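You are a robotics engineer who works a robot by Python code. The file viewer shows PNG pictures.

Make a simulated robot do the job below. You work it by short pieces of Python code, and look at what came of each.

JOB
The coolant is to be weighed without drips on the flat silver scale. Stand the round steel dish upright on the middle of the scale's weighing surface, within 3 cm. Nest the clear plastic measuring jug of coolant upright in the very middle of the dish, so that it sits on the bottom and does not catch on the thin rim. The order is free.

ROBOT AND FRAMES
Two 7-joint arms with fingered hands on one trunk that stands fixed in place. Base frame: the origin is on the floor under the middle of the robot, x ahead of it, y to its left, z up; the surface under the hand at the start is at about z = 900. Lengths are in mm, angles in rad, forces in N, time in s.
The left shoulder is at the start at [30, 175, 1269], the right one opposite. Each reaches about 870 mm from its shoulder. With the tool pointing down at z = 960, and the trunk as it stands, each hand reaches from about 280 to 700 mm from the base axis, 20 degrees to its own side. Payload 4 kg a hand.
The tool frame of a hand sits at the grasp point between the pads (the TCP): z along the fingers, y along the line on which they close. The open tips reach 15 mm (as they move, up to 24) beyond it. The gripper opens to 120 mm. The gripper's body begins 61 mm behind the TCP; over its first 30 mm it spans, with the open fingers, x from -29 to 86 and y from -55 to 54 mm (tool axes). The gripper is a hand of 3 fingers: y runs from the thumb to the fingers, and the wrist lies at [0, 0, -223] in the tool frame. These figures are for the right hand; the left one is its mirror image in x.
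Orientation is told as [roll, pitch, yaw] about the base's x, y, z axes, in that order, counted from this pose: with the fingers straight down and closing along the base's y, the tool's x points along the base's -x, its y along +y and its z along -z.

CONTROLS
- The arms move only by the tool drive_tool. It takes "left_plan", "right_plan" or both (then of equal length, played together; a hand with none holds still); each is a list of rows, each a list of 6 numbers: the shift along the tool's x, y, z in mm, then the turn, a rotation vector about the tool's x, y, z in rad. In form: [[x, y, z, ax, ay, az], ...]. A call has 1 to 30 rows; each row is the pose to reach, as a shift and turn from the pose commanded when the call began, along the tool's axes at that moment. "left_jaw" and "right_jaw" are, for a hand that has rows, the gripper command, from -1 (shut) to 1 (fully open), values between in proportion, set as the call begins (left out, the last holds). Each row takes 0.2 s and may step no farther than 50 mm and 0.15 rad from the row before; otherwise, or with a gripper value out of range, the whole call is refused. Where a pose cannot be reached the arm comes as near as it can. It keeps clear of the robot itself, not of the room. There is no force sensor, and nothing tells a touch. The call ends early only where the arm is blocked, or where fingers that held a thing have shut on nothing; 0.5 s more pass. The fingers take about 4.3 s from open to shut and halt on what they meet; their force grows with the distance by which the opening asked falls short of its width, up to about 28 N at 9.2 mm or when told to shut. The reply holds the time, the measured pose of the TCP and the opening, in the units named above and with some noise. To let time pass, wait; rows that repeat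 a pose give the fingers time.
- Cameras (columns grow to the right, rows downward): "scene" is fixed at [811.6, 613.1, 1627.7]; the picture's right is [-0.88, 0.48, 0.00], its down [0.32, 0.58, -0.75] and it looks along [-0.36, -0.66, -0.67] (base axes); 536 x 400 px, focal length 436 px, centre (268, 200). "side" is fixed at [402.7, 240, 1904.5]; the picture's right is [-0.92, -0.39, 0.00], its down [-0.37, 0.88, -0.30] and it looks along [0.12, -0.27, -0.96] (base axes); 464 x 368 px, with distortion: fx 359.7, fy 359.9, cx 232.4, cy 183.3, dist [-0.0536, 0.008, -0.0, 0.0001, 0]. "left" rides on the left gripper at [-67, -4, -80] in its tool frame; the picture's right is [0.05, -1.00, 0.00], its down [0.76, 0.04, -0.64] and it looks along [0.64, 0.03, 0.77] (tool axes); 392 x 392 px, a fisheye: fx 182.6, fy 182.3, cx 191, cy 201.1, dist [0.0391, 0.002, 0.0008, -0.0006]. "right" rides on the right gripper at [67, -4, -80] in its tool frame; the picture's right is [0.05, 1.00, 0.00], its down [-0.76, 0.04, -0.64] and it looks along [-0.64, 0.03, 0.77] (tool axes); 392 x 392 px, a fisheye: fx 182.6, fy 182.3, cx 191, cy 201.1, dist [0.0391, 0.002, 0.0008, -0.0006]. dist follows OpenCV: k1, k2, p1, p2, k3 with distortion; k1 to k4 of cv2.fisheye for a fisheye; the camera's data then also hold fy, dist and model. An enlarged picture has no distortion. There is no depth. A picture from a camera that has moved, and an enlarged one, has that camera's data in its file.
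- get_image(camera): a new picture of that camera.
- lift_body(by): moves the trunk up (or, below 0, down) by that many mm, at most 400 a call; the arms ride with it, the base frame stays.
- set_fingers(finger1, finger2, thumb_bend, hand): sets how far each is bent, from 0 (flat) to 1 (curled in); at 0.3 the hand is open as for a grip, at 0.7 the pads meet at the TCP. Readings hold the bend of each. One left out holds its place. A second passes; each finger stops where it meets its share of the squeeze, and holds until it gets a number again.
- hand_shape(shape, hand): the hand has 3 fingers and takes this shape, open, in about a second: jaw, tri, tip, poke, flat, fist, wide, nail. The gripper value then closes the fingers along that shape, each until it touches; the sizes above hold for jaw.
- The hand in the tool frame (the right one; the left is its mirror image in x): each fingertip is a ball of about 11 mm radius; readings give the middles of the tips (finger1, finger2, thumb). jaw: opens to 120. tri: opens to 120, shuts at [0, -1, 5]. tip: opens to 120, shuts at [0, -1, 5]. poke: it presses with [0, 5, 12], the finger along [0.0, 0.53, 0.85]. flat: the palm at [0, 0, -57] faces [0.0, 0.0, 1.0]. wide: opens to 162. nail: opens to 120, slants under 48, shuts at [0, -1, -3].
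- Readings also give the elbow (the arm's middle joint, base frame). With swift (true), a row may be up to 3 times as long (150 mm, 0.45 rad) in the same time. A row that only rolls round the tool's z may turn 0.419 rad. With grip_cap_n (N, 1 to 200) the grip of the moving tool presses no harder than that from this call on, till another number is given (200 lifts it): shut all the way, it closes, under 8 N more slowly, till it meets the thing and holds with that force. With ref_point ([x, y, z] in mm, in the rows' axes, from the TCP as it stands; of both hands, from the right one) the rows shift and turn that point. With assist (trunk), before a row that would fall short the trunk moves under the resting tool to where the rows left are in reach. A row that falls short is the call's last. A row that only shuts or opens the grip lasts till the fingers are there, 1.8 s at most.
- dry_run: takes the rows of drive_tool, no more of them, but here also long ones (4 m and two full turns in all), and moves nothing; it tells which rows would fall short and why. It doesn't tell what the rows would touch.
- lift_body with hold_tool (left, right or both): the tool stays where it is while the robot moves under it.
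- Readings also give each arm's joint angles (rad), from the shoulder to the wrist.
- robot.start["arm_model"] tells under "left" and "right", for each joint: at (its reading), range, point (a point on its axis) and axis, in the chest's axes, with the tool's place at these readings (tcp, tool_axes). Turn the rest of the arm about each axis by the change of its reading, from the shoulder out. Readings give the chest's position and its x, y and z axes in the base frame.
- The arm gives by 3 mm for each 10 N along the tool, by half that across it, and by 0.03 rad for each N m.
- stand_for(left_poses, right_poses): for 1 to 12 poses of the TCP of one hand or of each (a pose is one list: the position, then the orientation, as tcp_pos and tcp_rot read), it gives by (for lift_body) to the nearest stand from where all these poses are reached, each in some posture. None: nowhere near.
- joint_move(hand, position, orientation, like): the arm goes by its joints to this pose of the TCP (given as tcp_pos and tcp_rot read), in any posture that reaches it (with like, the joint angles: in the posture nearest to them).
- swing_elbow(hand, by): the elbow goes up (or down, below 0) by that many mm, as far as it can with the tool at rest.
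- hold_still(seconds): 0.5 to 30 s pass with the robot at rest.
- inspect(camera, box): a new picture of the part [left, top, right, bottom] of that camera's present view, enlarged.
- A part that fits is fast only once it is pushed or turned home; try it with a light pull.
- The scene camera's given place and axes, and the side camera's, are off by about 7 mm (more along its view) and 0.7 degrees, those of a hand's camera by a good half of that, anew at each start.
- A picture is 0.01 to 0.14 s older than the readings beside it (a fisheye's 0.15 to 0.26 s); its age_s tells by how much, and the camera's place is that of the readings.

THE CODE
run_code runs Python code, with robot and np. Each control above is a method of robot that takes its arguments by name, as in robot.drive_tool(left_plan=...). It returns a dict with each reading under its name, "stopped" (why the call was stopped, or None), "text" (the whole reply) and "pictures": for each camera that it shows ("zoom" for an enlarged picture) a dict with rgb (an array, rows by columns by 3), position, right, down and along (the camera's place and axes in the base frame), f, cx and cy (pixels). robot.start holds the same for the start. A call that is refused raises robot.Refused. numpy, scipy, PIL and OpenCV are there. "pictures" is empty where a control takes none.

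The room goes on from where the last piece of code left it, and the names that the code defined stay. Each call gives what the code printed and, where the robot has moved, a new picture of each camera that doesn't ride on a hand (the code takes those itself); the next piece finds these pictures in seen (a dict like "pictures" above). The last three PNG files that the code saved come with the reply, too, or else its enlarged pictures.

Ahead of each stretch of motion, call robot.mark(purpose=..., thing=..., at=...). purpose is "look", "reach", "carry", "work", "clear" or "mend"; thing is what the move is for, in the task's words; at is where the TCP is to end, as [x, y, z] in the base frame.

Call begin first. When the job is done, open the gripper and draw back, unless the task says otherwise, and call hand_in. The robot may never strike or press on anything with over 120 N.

Request:
begin()

```text
The code runs in /workdir/runs/start0.
t: 0.0
left_tcp_pos: [469.0, 185.7, 1208.7]
left_tcp_rot: [-0.002, -0.001, -0.001]
left_width: 119.9
left_shape: jaw
left_bend: [0.3, 0.3, 0.3]
left_fingertips: [[-14.5, 71.0, 5.1], [15.3, 71.2, 5.5], [0.1, -72.1, 2.5]]
left_joint angles: [-0.311, 0.408, -0.265, 1.738, -0.283, 1.047, 1.782]
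left_elbow: [188.3, 237.0, 1555.0]
right_tcp_pos: [538.5, -165.3, 1213.7]
right_tcp_rot: [-0.001, 0.0, 0.001]
right_width: 120.3
right_shape: jaw
right_bend: [0.3, 0.3, 0.3]
right_fingertips: [[15.1, 70.2, 4.8], [-14.4, 69.7, 4.6], [-0.2, -71.6, 3.3]]
right_joint angles: [-0.199, 0.606, -0.103, 1.407, -0.312, 1.189, -1.333]
right_elbow: [244.6, -223.1, 1520.4]
trunk travel left (down, up): [-330.0, 210.0]
chest position: [0.9, -0.9, 1268.2]
chest axes: [[1.0, 0.0, -0.0004], [0.0, 1.0, 0.0], [0.0004, 0.0, 1.0]]
at 0 s; pictures: scene, side
```

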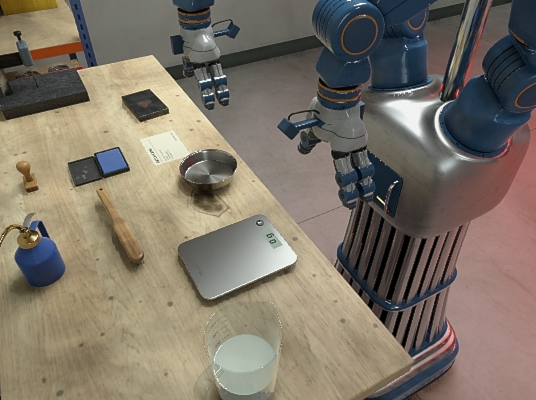

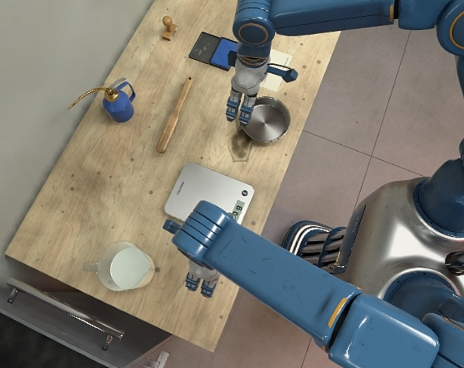

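```python
from PIL import Image
import json
print(robot.start.keys())
print(robot.start['arm_model'])
for k,v in robot.start['pictures'].items():
    print(k,{a:b for a,b in v.items() if a!='rgb'})
def save(p,name,sc=1):
    im=Image.fromarray(p['rgb'].astype(np.uint8))
    if sc!=1: im=im.resize((int(im.width*sc),int(im.height*sc)),Image.LANCZOS)
    im.save(name)
Z={}
for n,c,b in [('s_dish','scene',[165,130,255,220]),('s_jug','scene',[185,290,295,400]),('s_scale','scene',[170,190,310,310])]:
    r=robot.inspect(camera=c,box=b)
    p=r['pictures']['zoom']; Z[n]=p
    print(n,p['rgb'].shape,{a:b for a,b in p.items() if a!='rgb'})
    save(p,n+'.png')
```

```text
dict_keys(['stopped', 'text', 't', 'left_tcp_pos', 'left_tcp_rot', 'left_width', 'left_shape', 'left_bend', 'left_fingertips', 'left_joint angles', 'left_elbow', 'right_tcp_pos', 'right_tcp_rot', 'right_width', 'right_shape', 'right_bend', 'right_fingertips', 'right_joint angles', 'right_elbow', 'trunk travel left (down, up)', 'chest position', 'chest axes', 'pictures', 'arm_model'])
{'left': {'at': [-0.30997, 0.40893, -0.26546, 1.73887, -0.28362, 1.04755, 1.7825], 'range': [[-2.25147, 2.25147], [-1.46608, 2.05949], [-2.56563, 2.56563], [0.03491, 2.56563], [-2.86234, 2.86234], [-2.00713, 2.00713], [-3.00197, 3.00197]], 'point': [[29.5, 120.1, -150.1], [29.5, 175.0, 0.2], [67.3, 195.0, 90.4], [188.6, 236.3, 288.2], [290.9, 224.7, 269.1], [467.9, 186.6, 164.8], [467.9, 186.6, 94.8]], 'axis': [[-0.0004, 0.3429, 0.9394], [0.3052, 0.8946, -0.3264], [-0.3784, -0.2006, -0.9037], [0.0652, 0.968, -0.2422], [-0.8471, 0.182, 0.4993], [0.2102, 0.9777, 0.0002], [-0.0005, -0.0001, 1.0]], 'slides': [False, False, False, False, False, False, False], 'tcp': [468.0, 186.7, -57.8], 'tool_axes': [[-1.0, 0.0, -0.0005], [0.0, 1.0, 0.0001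], [0.0005, 0.0001, -1.0]]}, 'right': {'at': [-0.19809, 0.60598, -0.10297, 1.40708, -0.31224, 1.18874, -1.33308], 'range': [[-2.25147, 2.25147], [-1.46608, 2.05949], [-2.56563, 2.56563], [0.03491, 2.56563], [-2.86234, 2.86234], [-2.00713, 2.00713], [-3.00197, 3.00197]], 'point': [[29.5, -120.2, -150.1], [29.5, -175.0, 0.2], [85.2, -192.6, 81.2], [244.8, -224.7, 251.6], [348.5, -211.0, 246.8], [536.9, -165.3, 169.0], [536.9, -165.3, 99.0]], 'axis': [[0.0004, 0.3429, -0.9394], [-0.197, 0.921, 0.3361], [0.5581, -0.1765, 0.8108], [-0.113, 0.9518, 0.2851], [0.902, 0.2186, -0.3723], [-0.2356, 0.9718, -0.0001], [0.0005, 0.0, -1.0]], 'slides': [False, False, False, False, False, False, False], 'tcp': [537.0, -165.3, -53.5], 'tool_axes': [[-1.0, -0.0001, -0.0005], [-0.0001, 1.0, 0.0], [0.0005, 0.0, -1.0]]}}
scene {'position': array([ 811.6,  613.1, 1627.7]), 'right': array([-0.8789,  0.477 ,  0.    ]), 'down': array([ 0.3173,  0.5845, -0.7468]), 'along': array([-0.3562, -0.6563, -0.6651]), 'f': 436.3, 'cx': 268.0, 'cy': 200.0, 'age_s': 0.063}
right {'position': array([ 470.6, -170. , 1292.7]), 'right': array([-5.340e-02,  9.985e-01,  4.000e-04]), 'down': array([0.7642, 0.0406, 0.6438]), 'along': array([ 0.6429,  0.0346, -0.7652]), 'f': 182.6, 'cx': 191.0, 'cy': 201.1, 'fy': 182.3, 'dist': array([ 0.0391,  0.002 ,  0.0008, -0.0006]), 'model': 'fisheye', 'age_s': 0.198}
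left {'position': array([ 536.1,  183.6, 1289.6]), 'right': array([-5.580e-02, -9.984e-01,  9.000e-04]), 'down': array([-0.7639,  0.0432,  0.6439]), 'along': array([-0.643 ,  0.0352, -0.7651]), 'f': 182.6, 'cx': 191.0, 'cy': 201.1, 'fy': 182.3, 'dist': array([ 0.0391,  0.002 ,  0.0008, -0.0006]), 'model': 'fisheye', 'age_s': 0.166}
side {'position': array([ 402.7,  240. , 1904.5]), 'right': array([-0.92  , -0.3919,  0.    ]), 'down': array([-0.3744,  0.8788, -0.2959]), 'along': array([ 0.116 , -0.2722, -0.9552]), 'f': 359.7, 'cx': 232.4, 'cy': 183.3, 'fy': 359.9, 'dist': array([-0.0536,  0.008 , -0.    ,  0.0001,  0.    ]), 'model': 'radial', 'age_s': 0.062}
s_dish (400, 536, 3) {'position': array([ 811.6,  613.1, 1627.7]), 'right': array([-0.8789,  0.477 ,  0.    ]), 'down': array([ 0.3173,  0.5845, -0.7468]), 'along': array([-0.3562, -0.6563, -0.6651]), 'f': 1939.1, 'cx': 525.8, 'cy': 311.1, 'age_s': 0.063}
s_jug (400, 536, 3) {'position': array([ 811.6,  613.1, 1627.7]), 'right': array([-0.8789,  0.477 ,  0.    ]), 'down': array([ 0.3173,  0.5845, -0.7468]), 'along': array([-0.3562, -0.6563, -0.6651]), 'f': 1586.5, 'cx': 369.8, 'cy': -327.3, 'age_s': 0.063}
s_scale (400, 536, 3) {'position': array([ 811.6,  613.1, 1627.7]), 'right': array([-0.8789,  0.477 ,  0.    ]), 'down': array([ 0.3173,  0.5845, -0.7468]), 'along': array([-0.3562, -0.6563, -0.6651]), 'f': 1454.3, 'cx': 361.3, 'cy': 33.3, 'age_s': 0.063}
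at 0 s; pictures: s_dish.png, s_jug.png, s_scale.png
```

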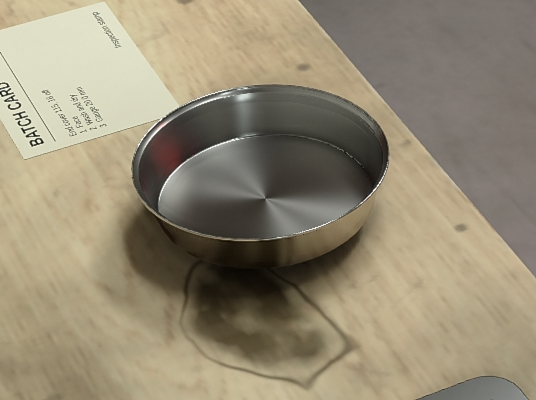

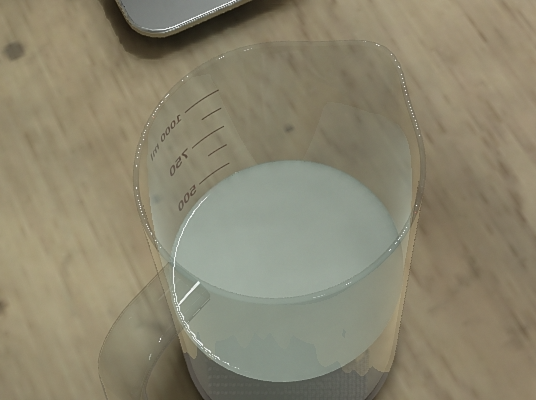

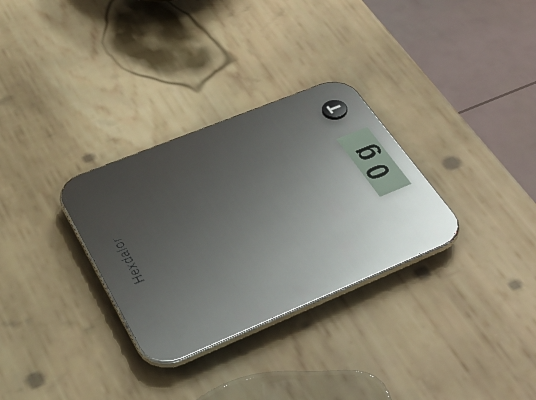

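```python
for n,c,b in [('t_dish','side',[225,85,305,155]),('t_jug','side',[75,225,170,305]),('t_scale','side',[150,150,270,250])]:
    r=robot.inspect(camera=c,box=b)
    p=r['pictures']['zoom']; Z[n]=p
    print(n,p['rgb'].shape,{a:b for a,b in p.items() if a!='rgb'})
    save(p,n+'.png',2)
```

```text
t_dish (374, 464, 3) {'position': array([ 402.7,  240. , 1904.5]), 'right': array([-0.92  , -0.3919,  0.    ]), 'down': array([-0.3744,  0.8788, -0.2959]), 'along': array([ 0.116 , -0.2722, -0.9552]), 'f': 1906.3, 'cx': 58.1, 'cy': 523.7, 'age_s': 0.062}
t_jug (374, 464, 3) {'position': array([ 402.7,  240. , 1904.5]), 'right': array([-0.92  , -0.3919,  0.    ]), 'down': array([-0.3744,  0.8788, -0.2959]), 'along': array([ 0.116 , -0.2722, -0.9552]), 'f': 1642.4, 'cx': 740.0, 'cy': -191.0, 'age_s': 0.062}
t_scale (374, 464, 3) {'position': array([ 402.7,  240. , 1904.5]), 'right': array([-0.92  , -0.3919,  0.    ]), 'down': array([-0.3744,  0.8788, -0.2959]), 'along': array([ 0.116 , -0.2722, -0.9552]), 'f': 1338.8, 'cx': 315.8, 'cy': 124.3, 'age_s': 0.062}
at 0 s; pictures: t_dish.png, t_jug.png, t_scale.png
```

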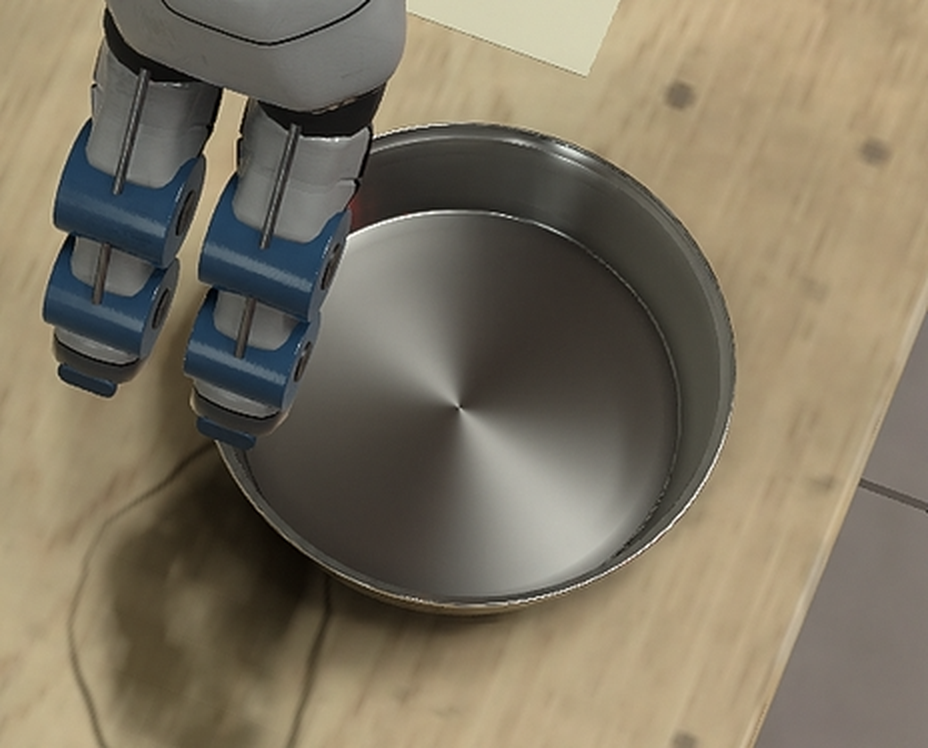

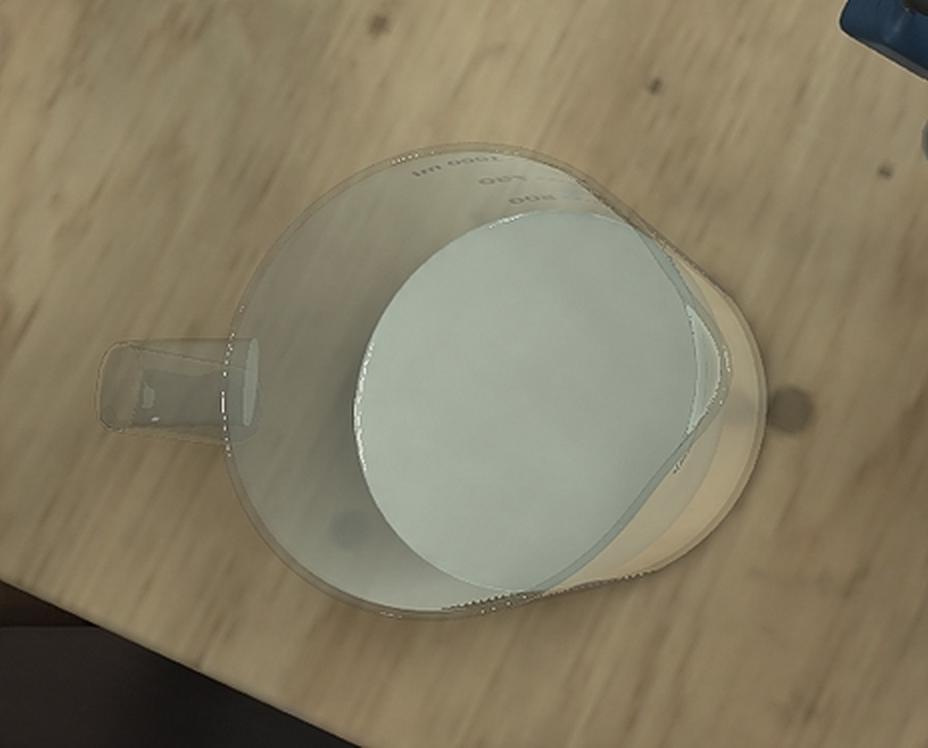

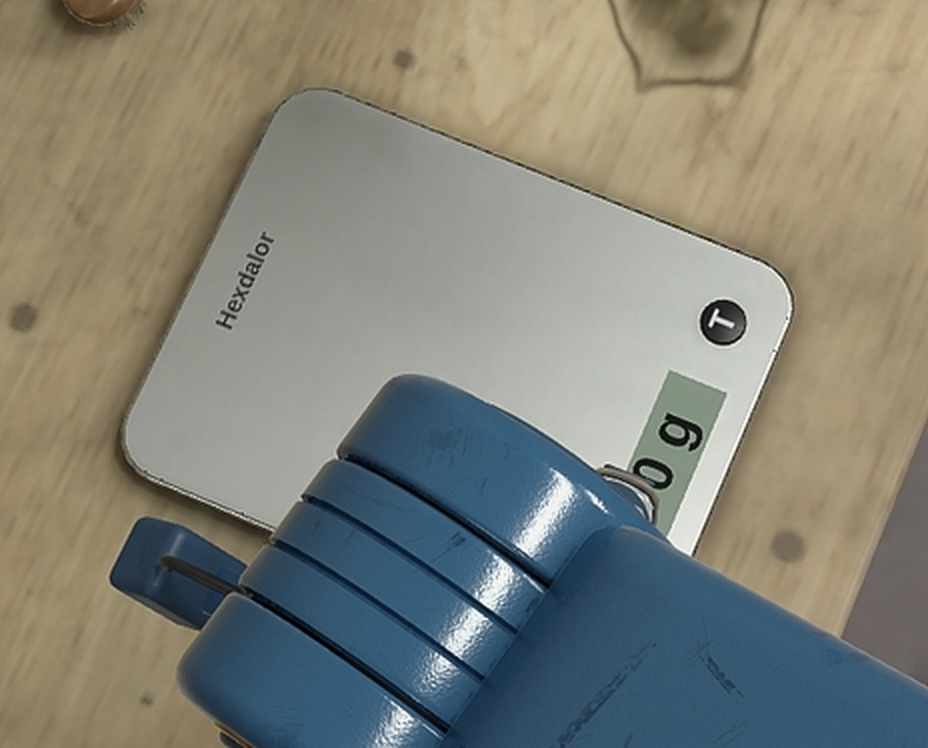

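```python
for c in ['left','right']:
    r=robot.get_image(camera=c); p=r['pictures'][c]; Z[c+'0']=p
    save(p,c+'0.png',2)
```

```text
at 0 s; pictures: left0.png, right0.png
```

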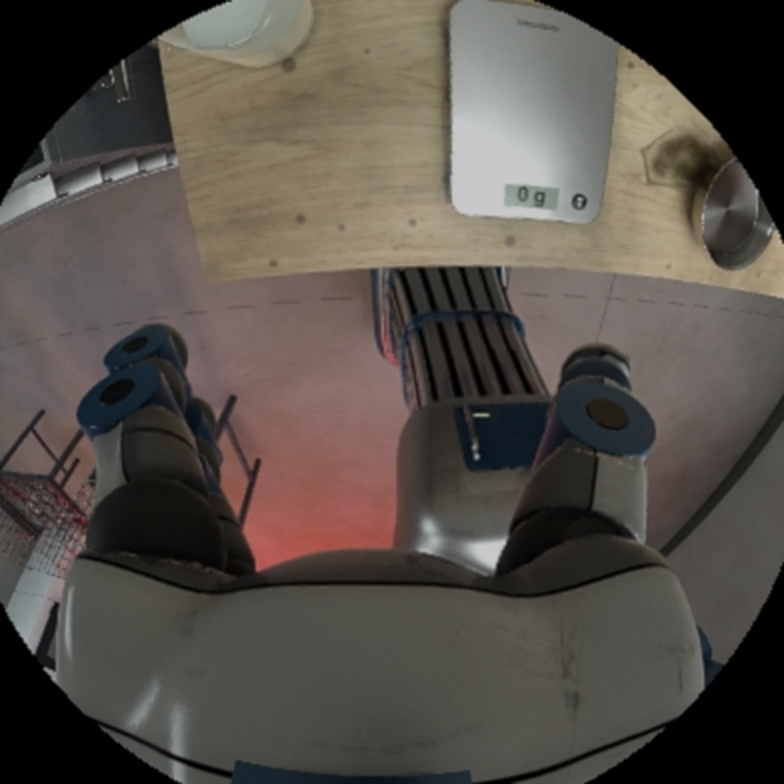

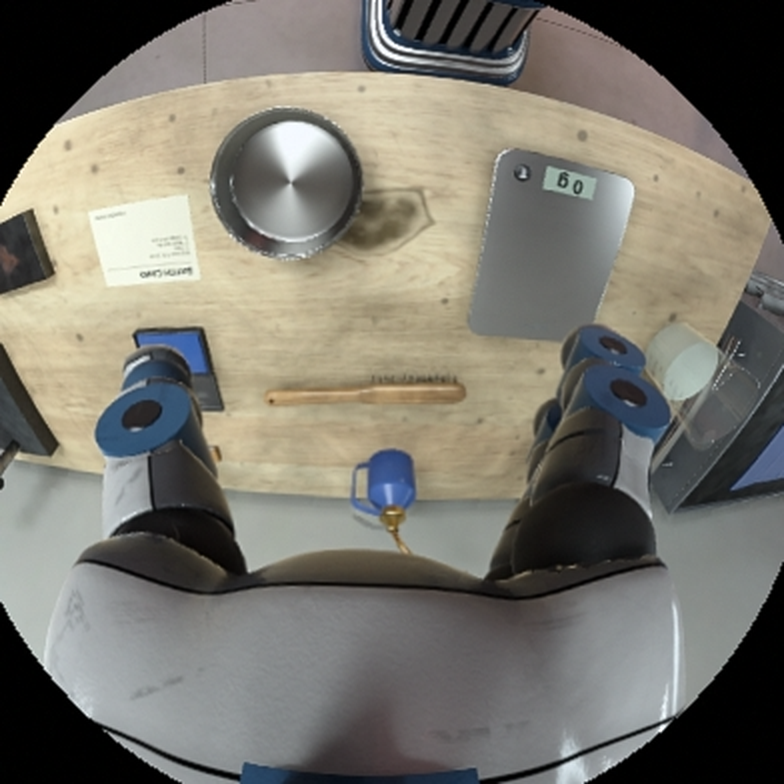

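```python
import cv2
from scipy.spatial.transform import Rotation as Rot
from scipy.optimize import least_squares
def camR(p): return np.array([p['right'],p['down'],p['along']],float)
def ray(p,u,v):
    fy=p.get('fy',p['f'])
    K=np.array([[p['f'],0,p['cx']],[0,fy,p['cy']],[0,0,1.]])
    m=p.get('model')
    pt=np.array([[[u,v]]],float)
    if m=='fisheye':
        x=(u-p['cx'])/p['f']; y=(v-p['cy'])/fy; td=np.hypot(x,y); k=p['dist']; t=td
        for i in range(30): t=td/(1+k[0]*t**2+k[1]*t**4+k[2]*t**6+k[3]*t**8)
        d=np.array([np.sin(t)*x/max(td,1e-9),np.sin(t)*y/max(td,1e-9),np.cos(t)])
    elif m=='radial':
        q=cv2.undistortPoints(pt,K,np.array(p['dist']))[0,0]; d=np.array([q[0],q[1],1])
    else: d=np.array([(u-p['cx'])/p['f'],(v-p['cy'])/fy,1])
    d=camR(p).T@d
    return np.array(p['position'],float),d/np.linalg.norm(d)
def onz(p,u,v,z):
    o,d=ray(p,u,v); return o+d*(z-o[2])/d[2]
def proj(p,P):
    P=np.atleast_2d(P).astype(float); c=(P-p['position'])@camR(p).T
    fy=p.get('fy',p['f']); m=p.get('model')
    if m=='fisheye':
        r=np.hypot(c[:,0],c[:,1]); t=np.arctan2(r,c[:,2]); k=p['dist']
        td=t*(1+k[0]*t**2+k[1]*t**4+k[2]*t**6+k[3]*t**8); x=c[:,0]/r*td; y=c[:,1]/r*td
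    else:
        x=c[:,0]/c[:,2]; y=c[:,1]/c[:,2]
        if m=='radial':
            k=p['dist']; r2=x*x+y*y; s=1+k[0]*r2+k[1]*r2*r2; x=x*s; y=y*s
    return np.c_[x*p['f']+p['cx'],y*fy+p['cy']]
def tri(obs):
    A=np.zeros((3,3));b=np.zeros(3);L=[]
    for p,u,v in obs:
        o,d=ray(p,u,v); M=np.eye(3)-np.outer(d,d); A+=M;b+=M@o;L.append((o,M))
    X=np.linalg.solve(A,b)
    return X,[float(np.linalg.norm(M@(X-o))) for o,M in L]
np.set_printoptions(precision=2,suppress=True,linewidth=160)
print('dish c',tri([(Z['s_dish'],267,199),(Z['t_dish'],230,203.5),(Z['right0'],145.5,90.5),(Z['left0'],364,105)]))
print('T',tri([(Z['s_scale'],334.5,109),(Z['t_scale'],361,161),(Z['right0'],261,86.5),(Z['left0'],290,101)]))
for n,c,b in [('r_dish','right',[95,40,195,140]),('r_scale','right',[220,60,340,180]),('r_jug','right',[300,145,392,237]),('l_jug','left',[70,0,170,70]),('l_scale','left',[205,0,330,125])]:
    r=robot.inspect(camera=c,box=b)
    p=r['pictures']['zoom']; Z[n]=p
    print(n,p['rgb'].shape,{a:b for a,b in p.items() if a!='rgb'})
for n in ['r_dish','r_scale','r_jug']: save(Z[n],n+'.png',2)
```

```text
dish c (array([ 509.91, -261.52,  903.15]), [3.4452445655546784, 2.0141526565230436, 2.2369217079346613, 3.4375862318669195])
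T (array([482.34, -28.6 , 910.72]), [3.582300215002353, 2.791817445789852, 1.9951685409397208, 4.57779230838857])
r_dish (392, 392, 3) {'position': array([ 470.6, -170. , 1292.7]), 'right': array([-0.05,  1.  ,  0.  ]), 'down': array([0.76, 0.04, 0.64]), 'along': array([ 0.64,  0.03, -0.77]), 'f': 409.0, 'cx': 348.6, 'cy': 533.5, 'age_s': 0.198}
r_scale (392, 392, 3) {'position': array([ 470.6, -170. , 1292.7]), 'right': array([-0.05,  1.  ,  0.  ]), 'down': array([0.76, 0.04, 0.64]), 'along': array([ 0.64,  0.03, -0.77]), 'f': 333.7, 'cx': -53.8, 'cy': 426.8, 'age_s': 0.198}
r_jug (392, 392, 3) {'position': array([ 470.6, -170. , 1292.7]), 'right': array([-0.05,  1.  ,  0.  ]), 'down': array([0.76, 0.04, 0.64]), 'along': array([ 0.64,  0.03, -0.77]), 'f': 333.9, 'cx': -223.3, 'cy': 228.5, 'age_s': 0.198}
l_jug (392, 392, 3) {'position': array([ 536.1,  183.6, 1289.6]), 'right': array([-0.06, -1.  ,  0.  ]), 'down': array([-0.76,  0.04,  0.64]), 'along': array([-0.64,  0.04, -0.77]), 'f': 195.3, 'cx': 418.5, 'cy': 418.5, 'age_s': 0.166}
l_scale (392, 392, 3) {'position': array([ 536.1,  183.6, 1289.6]), 'right': array([-0.06, -1.  ,  0.  ]), 'down': array([-0.76,  0.04,  0.64]), 'along': array([-0.64,  0.04, -0.77]), 'f': 190.0, 'cx': -15.6, 'cy': 407.2, 'age_s': 0.166}
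at 0 s; pictures: r_dish.png, r_scale.png, r_jug.png
```

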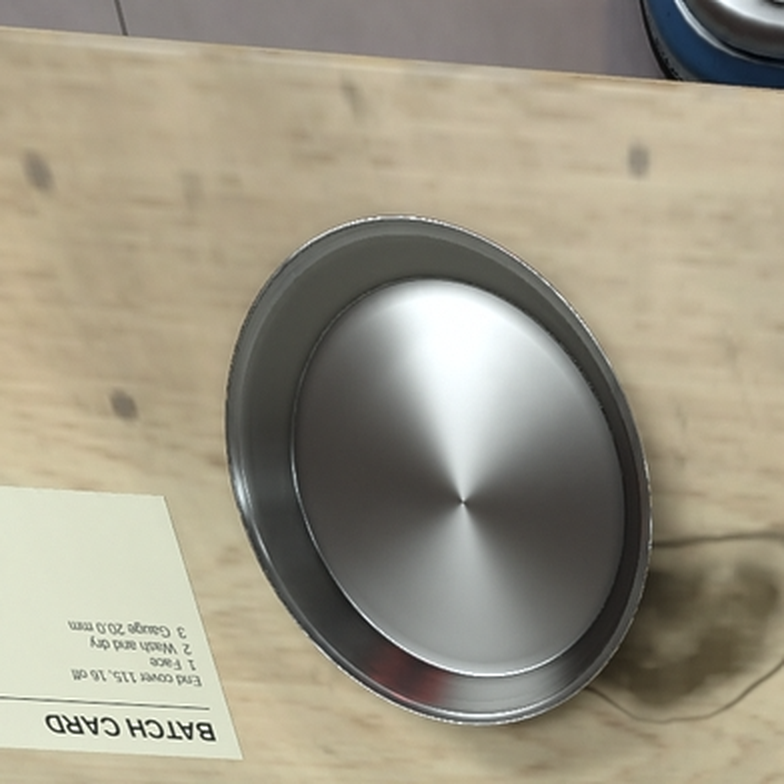

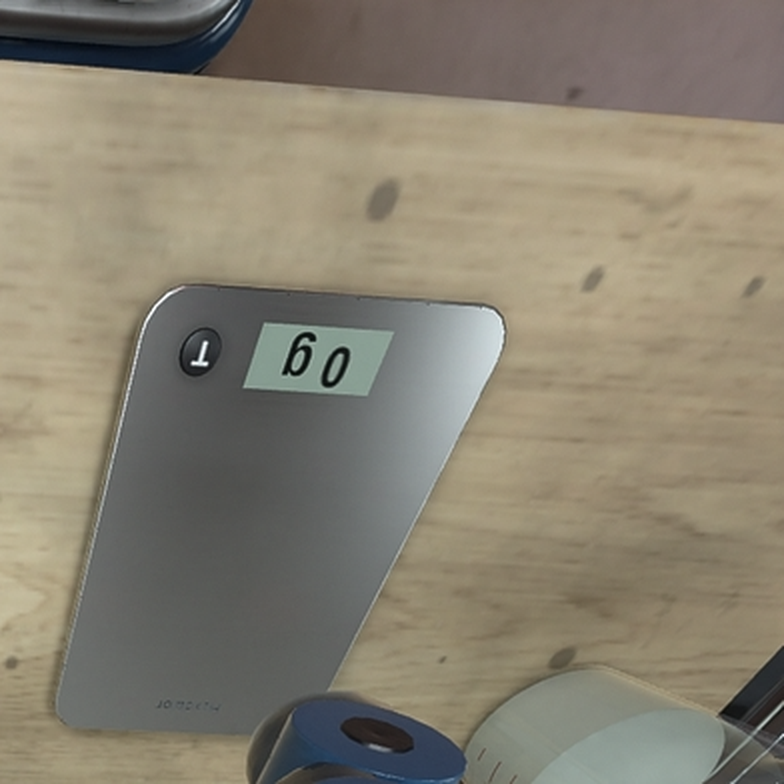

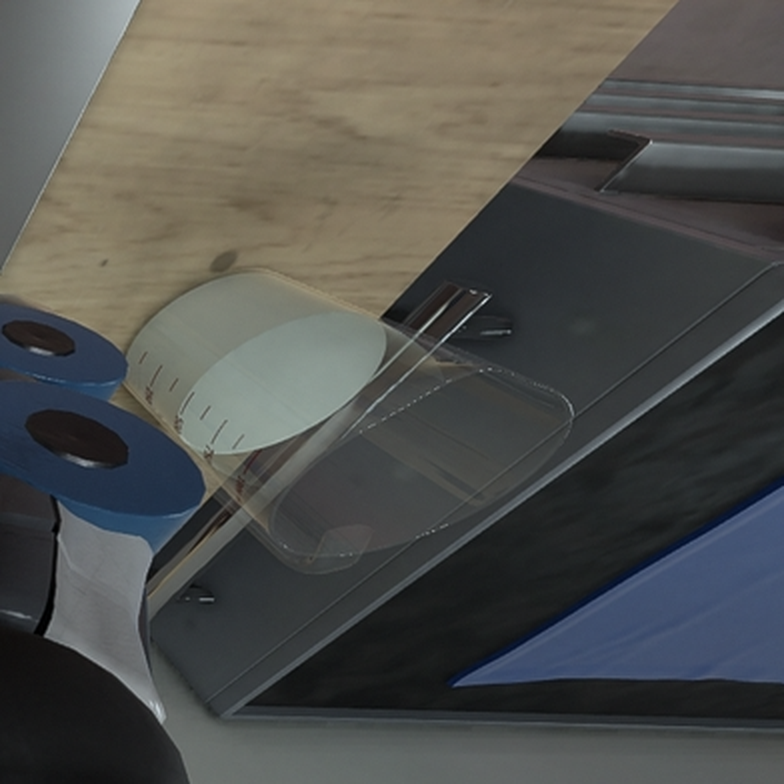

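```python
def tiles(cam,boxes):
    return [robot.inspect(camera=cam,box=b)['pictures']['zoom'] for b in boxes]
T={}
T['scene']=tiles('scene',[[x,y,x+134,y+100] for x in (0,100,200,300) for y in (80,160,230,300)])
T['side']=tiles('side',[[x,y,x+116,y+92] for x in (10,110,210) for y in (20,100,185,270)])
T['right']=tiles('right',[[x,y,x+100,y+100] for x in (20,100,180,260) for y in (30,110)])
T['left']=tiles('left',[[x,y,x+90,y+90] for x in (75,150,225,300) for y in (5,65)])
X0,X1,Y0,Y1=380,950,-520,420
def ortho(ts,z,X0=X0,X1=X1,Y0=Y0,Y1=Y1,s=1.0):
    # rows: x decreasing, cols: y decreasing
    xs=np.arange(X1,X0,-1/s); ys=np.arange(Y1,Y0,-1/s)
    G=np.stack(list(np.meshgrid(xs,ys,indexing='ij'))+[np.full((len(xs),len(ys)),z)],-1).reshape(-1,3)
    out=np.zeros((len(xs),len(ys),3),np.uint8); best=np.full((len(xs),len(ys)),0.0)
    for p in ts:
        uv=proj(p,G).reshape(len(xs),len(ys),2).astype(np.float32)
        fr=(((G-p['position'])@p['along'])>0).reshape(len(xs),len(ys))
        h,w=p['rgb'].shape[:2]
        m=np.minimum(np.minimum(uv[...,0],w-1-uv[...,0]),np.minimum(uv[...,1],h-1-uv[...,1]))*fr
        im=cv2.remap(p['rgb'].astype(np.uint8),uv[...,0]-0.5,uv[...,1]-0.5,cv2.INTER_LINEAR)
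        k=m>best; out[k]=im[k]; best[k]=m[k]
    return out
O={c:ortho(T[c],900) for c in T}
Image.fromarray(np.vstack([np.hstack([O['scene'],O['side']]),np.hstack([O['left'],O['right']])])).save('o.png')
```

```text
at 0 s; pictures: o.png
```

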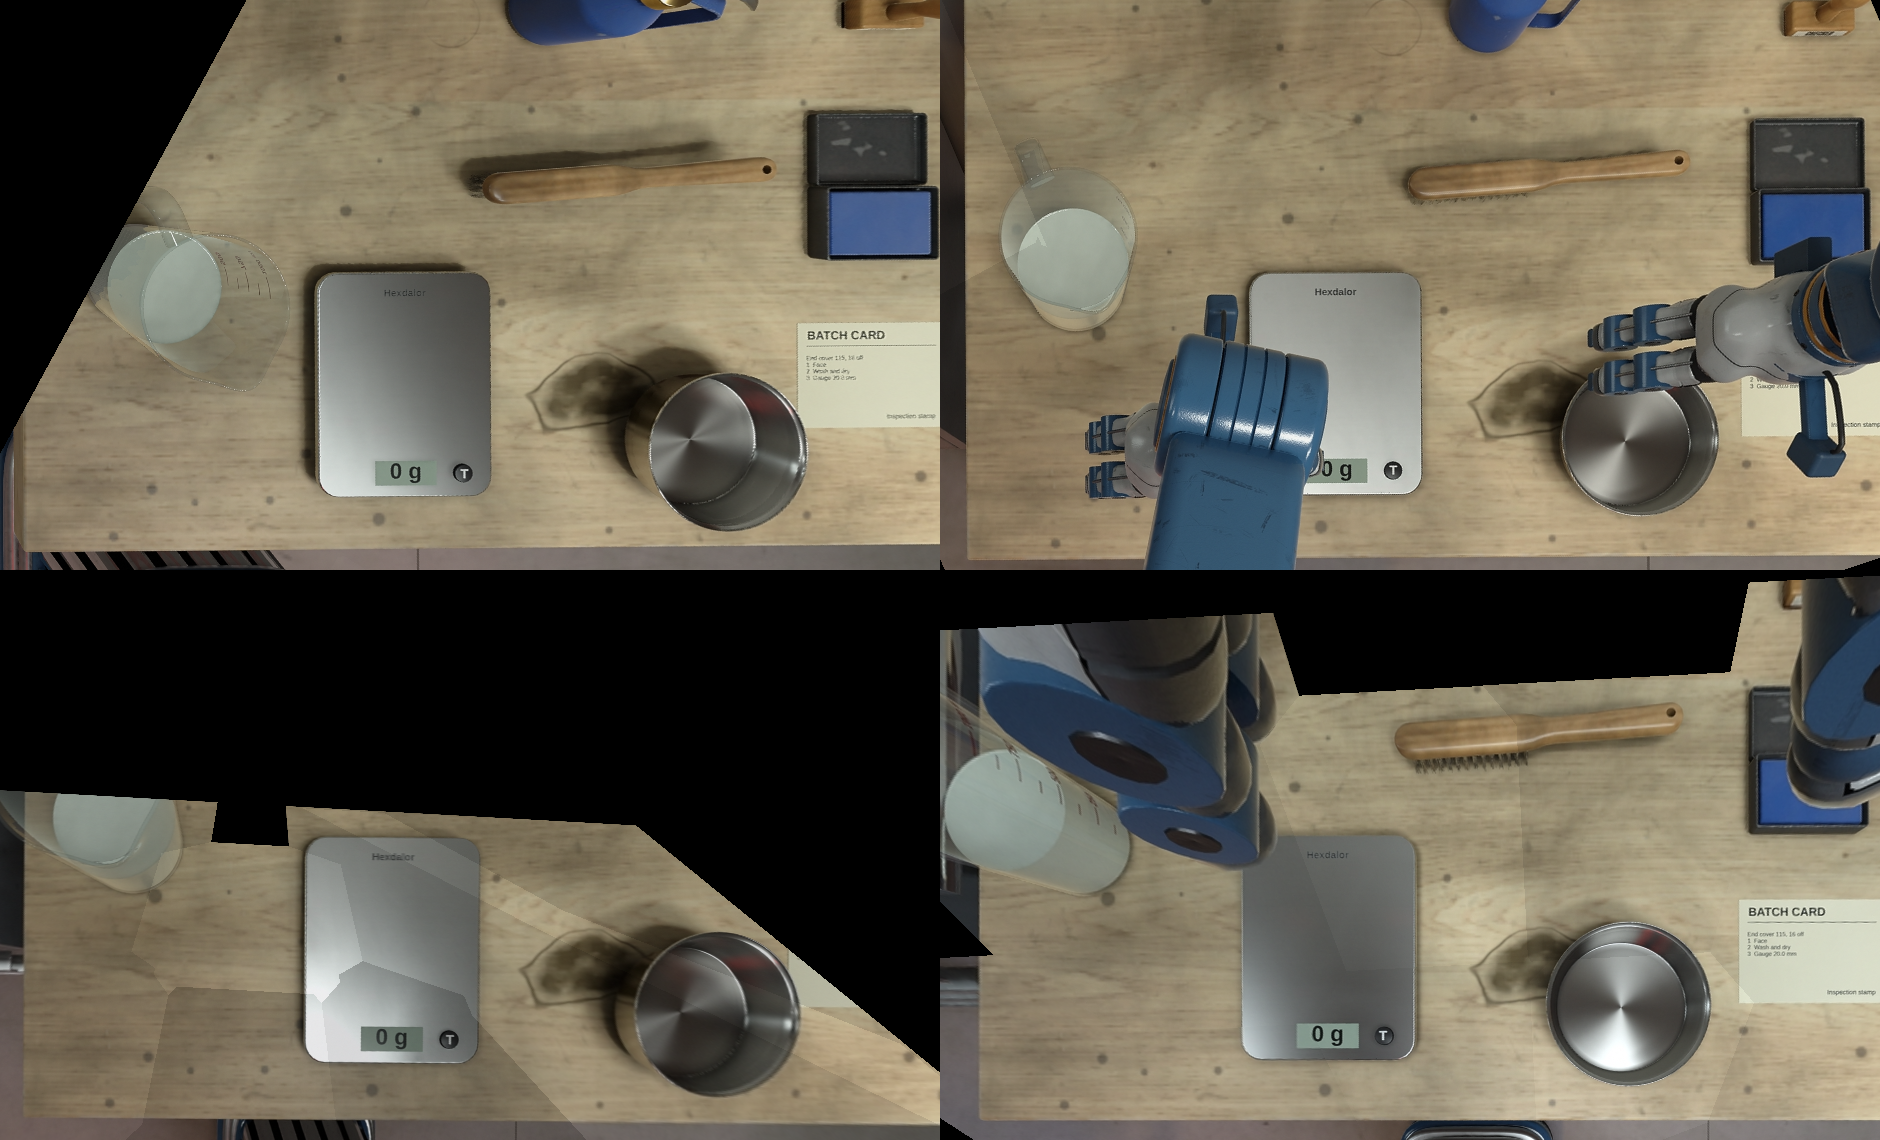

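```python
K={'A':dict(scene=(378,519),side=(389,526),left=(371,520),right=(384,520)),
'B':dict(scene=(152,489),left=(147,486),right=(163,486)),
'C':dict(scene=(213,500),left=(208,499),right=(222,498)),
'D':dict(scene=(112,537),side=(111,546),left=(109,535),right=(124,535)),
'E':dict(scene=(297,499),left=(290,498),right=(304,499)),
'F':dict(scene=(501,303),side=(506,309),left=(494,301),right=(500,301)),
'G':dict(scene=(629,520),side=(635,529),left=(621,524),right=(628,524)),
'H':dict(scene=(803,513),side=(807,523),left=(798,519),right=(801,516)),
'I':dict(side=(800,462),right=(797,457)),
'J':dict(scene=(346,211),side=(347,218)),
'K':dict(scene=(341,77),side=(343,86)),
'L':dict(side=(158,334),left=(153,328),right=(167,329)),
'M':dict(scene=(792,219),side=(795,225),right=(794,218)),
'O':dict(scene=(210,157),side=(211,164))}
def cent(im,c,r):
    g=cv2.GaussianBlur(im.astype(np.float32).mean(2),(0,0),2.2)
    g=g/np.maximum(cv2.GaussianBlur(im.astype(np.float32).mean(2),(0,0),5),1)
    w=g[r-4:r+5,c-4:c+5]; i,j=np.unravel_index(w.argmin(),w.shape); r+=i-4;c+=j-4
    dr=0.5*(g[r-1,c]-g[r+1,c])/(g[r-1,c]+g[r+1,c]-2*g[r,c]); dc=0.5*(g[r,c-1]-g[r,c+1])/(g[r,c-1]+g[r,c+1]-2*g[r,c])
    return c+dc,r+dr
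cams=['scene','side','left','right']
OBS=[]
for k,d in K.items():
    for c,(u,v) in d.items():
        uu,vv=cent(O[c],u,v)
        P=np.array([X1-vv,Y1-uu,900.]); o=T[c][0]['position']; dd=P-o; dd/=np.linalg.norm(dd)
        OBS.append((k,c,dd))
        if np.hypot(uu-u,vv-v)>2: print('moved',k,c,uu-u,vv-v)
keys=list(K)
def res(x,show=False):
    z=x[24]; out=[]
    for k,c,d in OBS:
        i=cams.index(c); j=keys.index(k)
        o=T[c][0]['position']+x[6*i:6*i+3]; d2=Rot.from_rotvec(x[6*i+3:6*i+6]).apply(d)
        P=np.r_[x[25+2*j:27+2*j],z]; v=P-o; e=v-d2*(v@d2)
        if show: print(k,c,round(np.linalg.norm(e),2),end='; ')
        out+=list(e/0.5)
    for i,c in enumerate(cams):
        s=1 if i<2 else .55
        out+=list(x[6*i:6*i+3]/(5*s))+list(x[6*i+3:6*i+6]/(0.008*s))
    out.append((z-900)/10)
    return np.array(out)
x0=np.r_[np.zeros(24),900,np.array([[X1-list(K[k].values())[0][1],Y1-list(K[k].values())[0][0]] for k in keys]).ravel()]
sol=least_squares(res,x0,x_scale='jac',loss='soft_l1',f_scale=2); res(sol.x,True)
print(); print(sol.x[:24].reshape(4,6)*[1,1,1,57.3,57.3,57.3],sol.x[24])
cov=np.linalg.inv(sol.jac.T@sol.jac); print(np.sqrt(np.diag(cov))[24:29])
COR={c:sol.x[6*i:6*i+6].copy() for i,c in enumerate(cams)}; ZT=sol.x[24]
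KN={k:np.r_[sol.x[25+2*j:27+2*j],ZT] for j,k in enumerate(keys)}
print(KN)
```

```text
moved A side -8.097516536712646 0.2988162338733673
moved B right -1.226193591952324 2.108273521065712
moved C scene 9.071966648101807 1.1319023072719574
moved C left 6.756677627563477 0.02691928669810295
moved C right 6.531541347503662 2.6322511434555054
moved D side 3.985472501255572 -2.605390191078186
moved D left 0.145088329911232 -2.065441720187664
moved E scene 5.3805623054504395 -624.147705078125
moved E left -2.24406361579895 -5.076610445976257
moved E right -3.5305838882923126 4.6616188287734985
moved F side -2.6548456251621246 0.9678764753043652
moved F left 2.9080762714147568 11.318617820739746
moved F right 12.762075424194336 15.304378509521484
moved G scene -4.842079818248749 -3.8350744545459747
moved G side 6.035025596618652 -6.558539867401123
moved G left -5.9093345403671265 -2.9535847567021847
moved G right -0.8249725103378296 -5.4857577085494995
moved H scene 3.4133082032203674 1.6383247077465057
moved H side 3.866822436451912 0.6233085691928864
moved H left -2.6888392567634583 3.933216653764248
moved H right 9.108994960784912 3.191810116171837
moved I side 6.276135206222534 1.660025715827942
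moved I right 7.818303823471069 3.124500907957554
moved L side -2.088414765894413 -4.638797044754028
moved L left 2.769112855195999 0.5463534891605377
moved L right -0.8414203971624374 -4.137889191508293
moved M scene -15.7164306640625 0.3589634299278259
moved M side -15.766066551208496 2.5999999940395355
moved M right -6.560092926025391 -2.5729618072509766
A scene 0.02; A side 0.05; A left 0.06; A right 0.03; B scene 0.04; B left 0.04; B right 0.01; C scene 0.04; C left 0.04; C right 0.01; D scene 0.04; D side 0.09; D left 0.07; D right 0.02; E scene 0.52; E left 0.2; E right 0.27; F scene 0.05; F side 0.0; F left 0.04; F right 0.04; G scene 0.04; G side 0.06; G left 0.07; G right 0.02; H scene 0.06; H side 0.06; H left 0.07; H right 0.03; I side 0.03; I right 0.03; J scene 0.04; J side 0.04; K scene 0.05; K side 0.06; L side 0.06; L left 0.04; L right 0.03; M scene 0.07; M side 0.03; M right 0.04; O scene 0.05; O side 0.05; 
[[-306.49 -428.42 -333.42   -0.      0.      0.  ]
 [ 101.83  -55.73 -609.5    -0.     -0.      0.  ]
 [ -31.28    0.5     4.24   -0.      0.     -0.  ]
 [  34.08  353.57    1.21    0.     -0.     -0.  ]] 1293.3135666848723
[ 2.37 28.17  2.79 28.17  2.79]
{'A': array([ 504.62,  183.92, 1293.31]), 'B': array([ 504.68,  184.23, 1293.31]), 'C': array([ 504.66,  184.13, 1293.31]), 'D': array([ 504.59,  184.31, 1293.31]), 'E': array([ 504.91,  184.06, 1293.31]), 'F': array([ 504.93,  183.73, 1293.31]), 'G': array([ 504.61,  183.54, 1293.31]), 'H': array([ 504.61,  183.27, 1293.31]), 'I': array([ 504.69,  183.24, 1293.31]), 'J': array([ 505.04,  183.98, 1293.31]), 'K': array([ 505.24,  183.99, 1293.31]), 'L': array([ 504.92,  184.25, 1293.31]), 'M': array([ 505.04,  183.3 , 1293.31]), 'O': array([ 505.12,  184.19, 1293.31])}
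at 0 s; pictures: none, as the robot has not moved
```

```python
def hp(im):
    g=im.astype(np.float32).mean(2)
    return (cv2.GaussianBlur(g,(0,0),1.3)/np.maximum(cv2.GaussianBlur(g,(0,0),6),1)-1).astype(np.float32)
def woodmask(im):
    f=cv2.GaussianBlur(im.astype(np.float32),(0,0),1)
    return ((f[...,0]-f[...,2])/(f[...,0]+1)>0.13)&(f[...,0]>55)
H={c:hp(O[c]) for c in O}; W={c:woodmask(O[c]) for c in O}
for c in W:
    W[c][130:215,440:790]=0; W[c][:60,500:]=0
M=[]; n=18; sr=22
import itertools
for a,b in itertools.combinations(cams,2):
    cnt=0
    for r in range(n+sr,570-n-sr+1,14):
        for c in range(n+sr,940-n-sr,14):
            if not W[a][r-n-3:r+n+3,c-n-3:c+n+3].all(): continue
            t=H[a][r-n:r+n+1,c-n:c+n+1]
            m=cv2.matchTemplate(H[b][r-n-sr:r+n+sr+1,c-n-sr:c+n+sr+1],t,cv2.TM_CCOEFF_NORMED)
            i,j=np.unravel_index(m.argmax(),m.shape)
            if m[i,j]<0.78 or i in(0,m.shape[0]-1) or j in(0,m.shape[1]-1): continue
            cj=m[i,j-1]+m[i,j+1]-2*m[i,j]; ci=m[i-1,j]+m[i+1,j]-2*m[i,j]
            if cj>-0.03: continue
            rr=r+i-sr+0.5*(m[i-1,j]-m[i+1,j])/ci; cc=c+j-sr+0.5*(m[i,j-1]-m[i,j+1])/cj
            if not W[b][int(rr)-n:int(rr)+n,int(cc)-n:int(cc)+n].all(): continue
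            M.append((cams.index(a),cams.index(b),X1-r,Y1-c,X1-rr,Y1-cc)); cnt+=1
    print(a,b,cnt)
M=np.array(M); POS=np.array([T[c][0]['position'] for c in cams])
def hit(x,ci,xy):
    ci=ci.astype(int); q=x[:24].reshape(4,6)
    d=np.c_[xy,np.full(len(xy),900.)]-POS[ci]; d=Rot.from_rotvec(q[ci,3:]).apply(d); o=POS[ci]+q[ci,:3]
    return (o+d*((x[24]-o[:,2])/d[:,2])[:,None])[:,:2]
def res(x):
    e=hit(x,M[:,0],M[:,2:4])-hit(x,M[:,1],M[:,4:6])
    s=np.array([1,1,.55,.55])[:,None]*np.array([5,5,5,.008,.008,.008])
    return np.r_[e.ravel()/0.8,(x[:24].reshape(4,6)/s).ravel(),(x[24]-900)/10]
for it in range(4):
    sol=least_squares(res,np.r_[np.zeros(24),900],x_scale='jac',loss='soft_l1' if it<2 else 'linear',f_scale=2)
    e=np.linalg.norm(res(sol.x)[:2*len(M)].reshape(-1,2),axis=1)*.8; print(len(M),np.median(e),e.max()); M=M[e<[4,1.5,1.0,1.0][it]]
print(sol.x[:24].reshape(4,6)*[1,1,1,57.3,57.3,57.3],sol.x[24])
cov=np.linalg.inv(sol.jac.T@sol.jac); print(np.sqrt(np.diag(cov))[24])
COR={c:sol.x[6*i:6*i+6].copy() for i,c in enumerate(cams)}; ZT=sol.x[24]
```

```text
scene side 452
scene left 156
scene right 319
side left 133
side right 283
left right 173
1516 0.19165437963312104 2.748446315611266
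1516 0.19165437963312104 2.748446315611266
1510 0.19115550876777362 1.4572064927713395
1488 0.18621695924125137 1.060042788365496
[[ 3.63 -0.06 -5.93 -0.12  0.12 -0.43]
 [ 4.45 -0.99 -2.55  0.25 -0.11 -0.32]
 [-0.57 -2.64  0.77 -0.04  0.06  0.46]
 [-1.87  2.96  2.09  0.14 -0.15 -0.04]] 896.0773854129574
2.8891777376305012
at 0 s; pictures: none, as the robot has not moved
```

```python
R0=np.diag([-1.,1,-1])
def toolR(rpy): return Rot.from_euler('xyz',rpy).as_matrix()@R0
def rpy_of(R): return Rot.from_matrix(R@R0.T).as_euler('xyz')
CAM0={c:camR(T[c][0]) for c in cams}
def fix(p,c):
    q=dict(p); k=COR[c]; A=camR(p).T@CAM0[c]   # rotation of cam since start
    R=Rot.from_rotvec(A@k[3:]).as_matrix()
    q['position']=np.array(p['position'])+A@k[:3]
    for a in('right','down','along'): q[a]=R@np.array(p[a])
    q['cx']=p['cx']; q['cy']=p['cy']
    return q
pre={'s':'scene','t':'side','l':'left','r':'right'}
F={n:fix(p,pre[n[0]]) for n,p in Z.items()}
print('dish c',tri([(F['s_dish'],267,199),(F['t_dish'],230,203.5),(F['r_dish'],231.5,251)]))
print('T',tri([(F['s_scale'],334.5,109),(F['t_scale'],361,161),(F['r_scale'],100.5,176.5)]))
print('disp',tri([(F['s_scale'],335.5,138),(F['t_scale'],334.5,185),(F['r_scale'],121.5,194)]))
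print('disp',tri([(F['s_scale'],367,127.5),(F['t_scale'],363.5,196.5),(F['r_scale'],131.5,161.5)]))
def fitcirc(obs,x0,fixz=None):
    def r(x):
        z=x[2] if fixz is None else fixz
        return [np.linalg.norm(onz(p,u,v,z)[:2]-x[:2])-x[3] for p,pts in obs for u,v in pts]
    s=least_squares(r,x0); return s.x,np.abs(s.fun).max()
h=lambda L:[(u/2,v/2) for u,v in L]
print('rim',fitcirc([(F['s_dish'],[(132,173),(389,152),(280,84),(250,240),(175,110),(350,102),(345,216),(170,223)]),
 (F['t_dish'],h([(737,370),(470,122),(480,607),(660,197),(300,547),(660,537)])),
 (F['r_dish'],h([(226,430),(398,213),(653,530),(480,725),(300,621),(560,306),(285,264),(600,673)]))],[510,-260,940,75]))
print('bottom',fitcirc([(F['s_dish'],[(158,205),(290,136),(200,153),(360,164)]),
 (F['t_dish'],h([(680,400),(460,211),(600,258),(635,542)])),
 (F['r_dish'],h([(295,450),(430,279),(480,676),(625,530),(350,603),(560,345)]))],[510,-260,900,65]))
print('jug rim',fitcirc([(F['s_jug'],[(134,180),(426,170),(280,303),(180,273),(380,266),(160,101),(220,56)]),
 (F['t_jug'],h([(222,410),(470,143),(410,618),(280,554),(290,222),(530,596)])),
 (F['r_jug'],h([(268,524),(320,559),(420,538),(300,467)]))],[680,260,1050,60]))
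print('liquid',fitcirc([(F['s_jug'],[(290,160),(173,270),(290,381),(210,193),(370,194),(210,352),(370,346)]),
 (F['t_jug'],h([(353,410),(550,210),(420,258),(420,549),(520,591)])),
 (F['r_jug'],h([(386,342),(182,425),(225,454),(340,312),(260,337),(320,423)]))],[680,260,950,55]))
print('base',fitcirc([(F['t_jug'],h([(767,400),(740,305),(740,490),(680,555)])),
 (F['r_jug'],h([(128,360),(170,298),(250,269)]))],[680,260,900,50],ZT+1))
```

```text
dish c (array([ 511.15, -255.5 ,  907.64]), [0.6633310927734688, 0.4927358377564445, 0.23871893508338726])
T (array([483.68, -24.41, 915.75]), [0.1251331264271451, 0.29990351008127314, 0.2017187235054029])
disp (array([495.58,   0.28, 914.87]), [0.43940210170592975, 0.4652777758915951, 0.18810649018577918])
disp (array([471.65,   0.28, 913.64]), [0.07657070903383995, 0.1707019329024698, 0.10810429492736204])
rim (array([ 511.45, -255.44,  937.58,   74.76]), np.float64(2.1877819193330055))
bottom (array([ 511.46, -255.52,  907.57,   63.53]), np.float64(0.8878487558390304))
jug rim (array([ 676.38,  285.94, 1040.53,   60.08]), np.float64(2.695126803876633))
liquid (array([676.38, 286.73, 959.01,  51.41]), np.float64(2.553883577916629))
base (array([671.8 , 284.67, 886.7 ,  45.68]), np.float64(1.6844331420438152))
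at 0 s; pictures: none, as the robot has not moved
```

```python
def circ(x,y,z,r,n=72):
    t=np.linspace(0,2*np.pi,n,endpoint=False); return np.c_[x+r*np.cos(t),y+r*np.sin(t),np.full(n,z)]
def over(p,sets,name=None,sc=2):
    im=cv2.resize(p['rgb'].astype(np.uint8),None,fx=sc,fy=sc,interpolation=cv2.INTER_CUBIC)
    cols=[(255,0,0),(0,255,0),(0,80,255),(255,255,0),(255,0,255),(0,255,255)]
    for i,S in enumerate(sets):
        for u,v in proj(p,S):
            if abs(u)<5000 and abs(v)<5000: cv2.circle(im,(int(u*sc),int(v*sc)),1,cols[i%6],-1)
    if name: Image.fromarray(im).save(name)
    return im
def zoom(c,b): return fix(robot.inspect(camera=c,box=[int(v) for v in b])['pictures']['zoom'],c)
p=zoom('scene',[168,138,250,200])
over(p,[circ(511.4,-255.5,937.6,74.8),circ(511.4,-255.5,907.6,63.5),circ(511.4,-255.5,896,63)],'a.png')
J=[circ(676.4,286,1040.5,60),circ(676.4,286,959,51.4),circ(676.4,286,896,47)]
over(F['s_jug'],J,'b.png'); 
Image.fromarray(np.hstack([over(F['t_jug'],J),over(F['r_jug'],J)[:748]])).save('c.png')
```

```text
at 0 s; pictures: a.png, b.png, c.png
```

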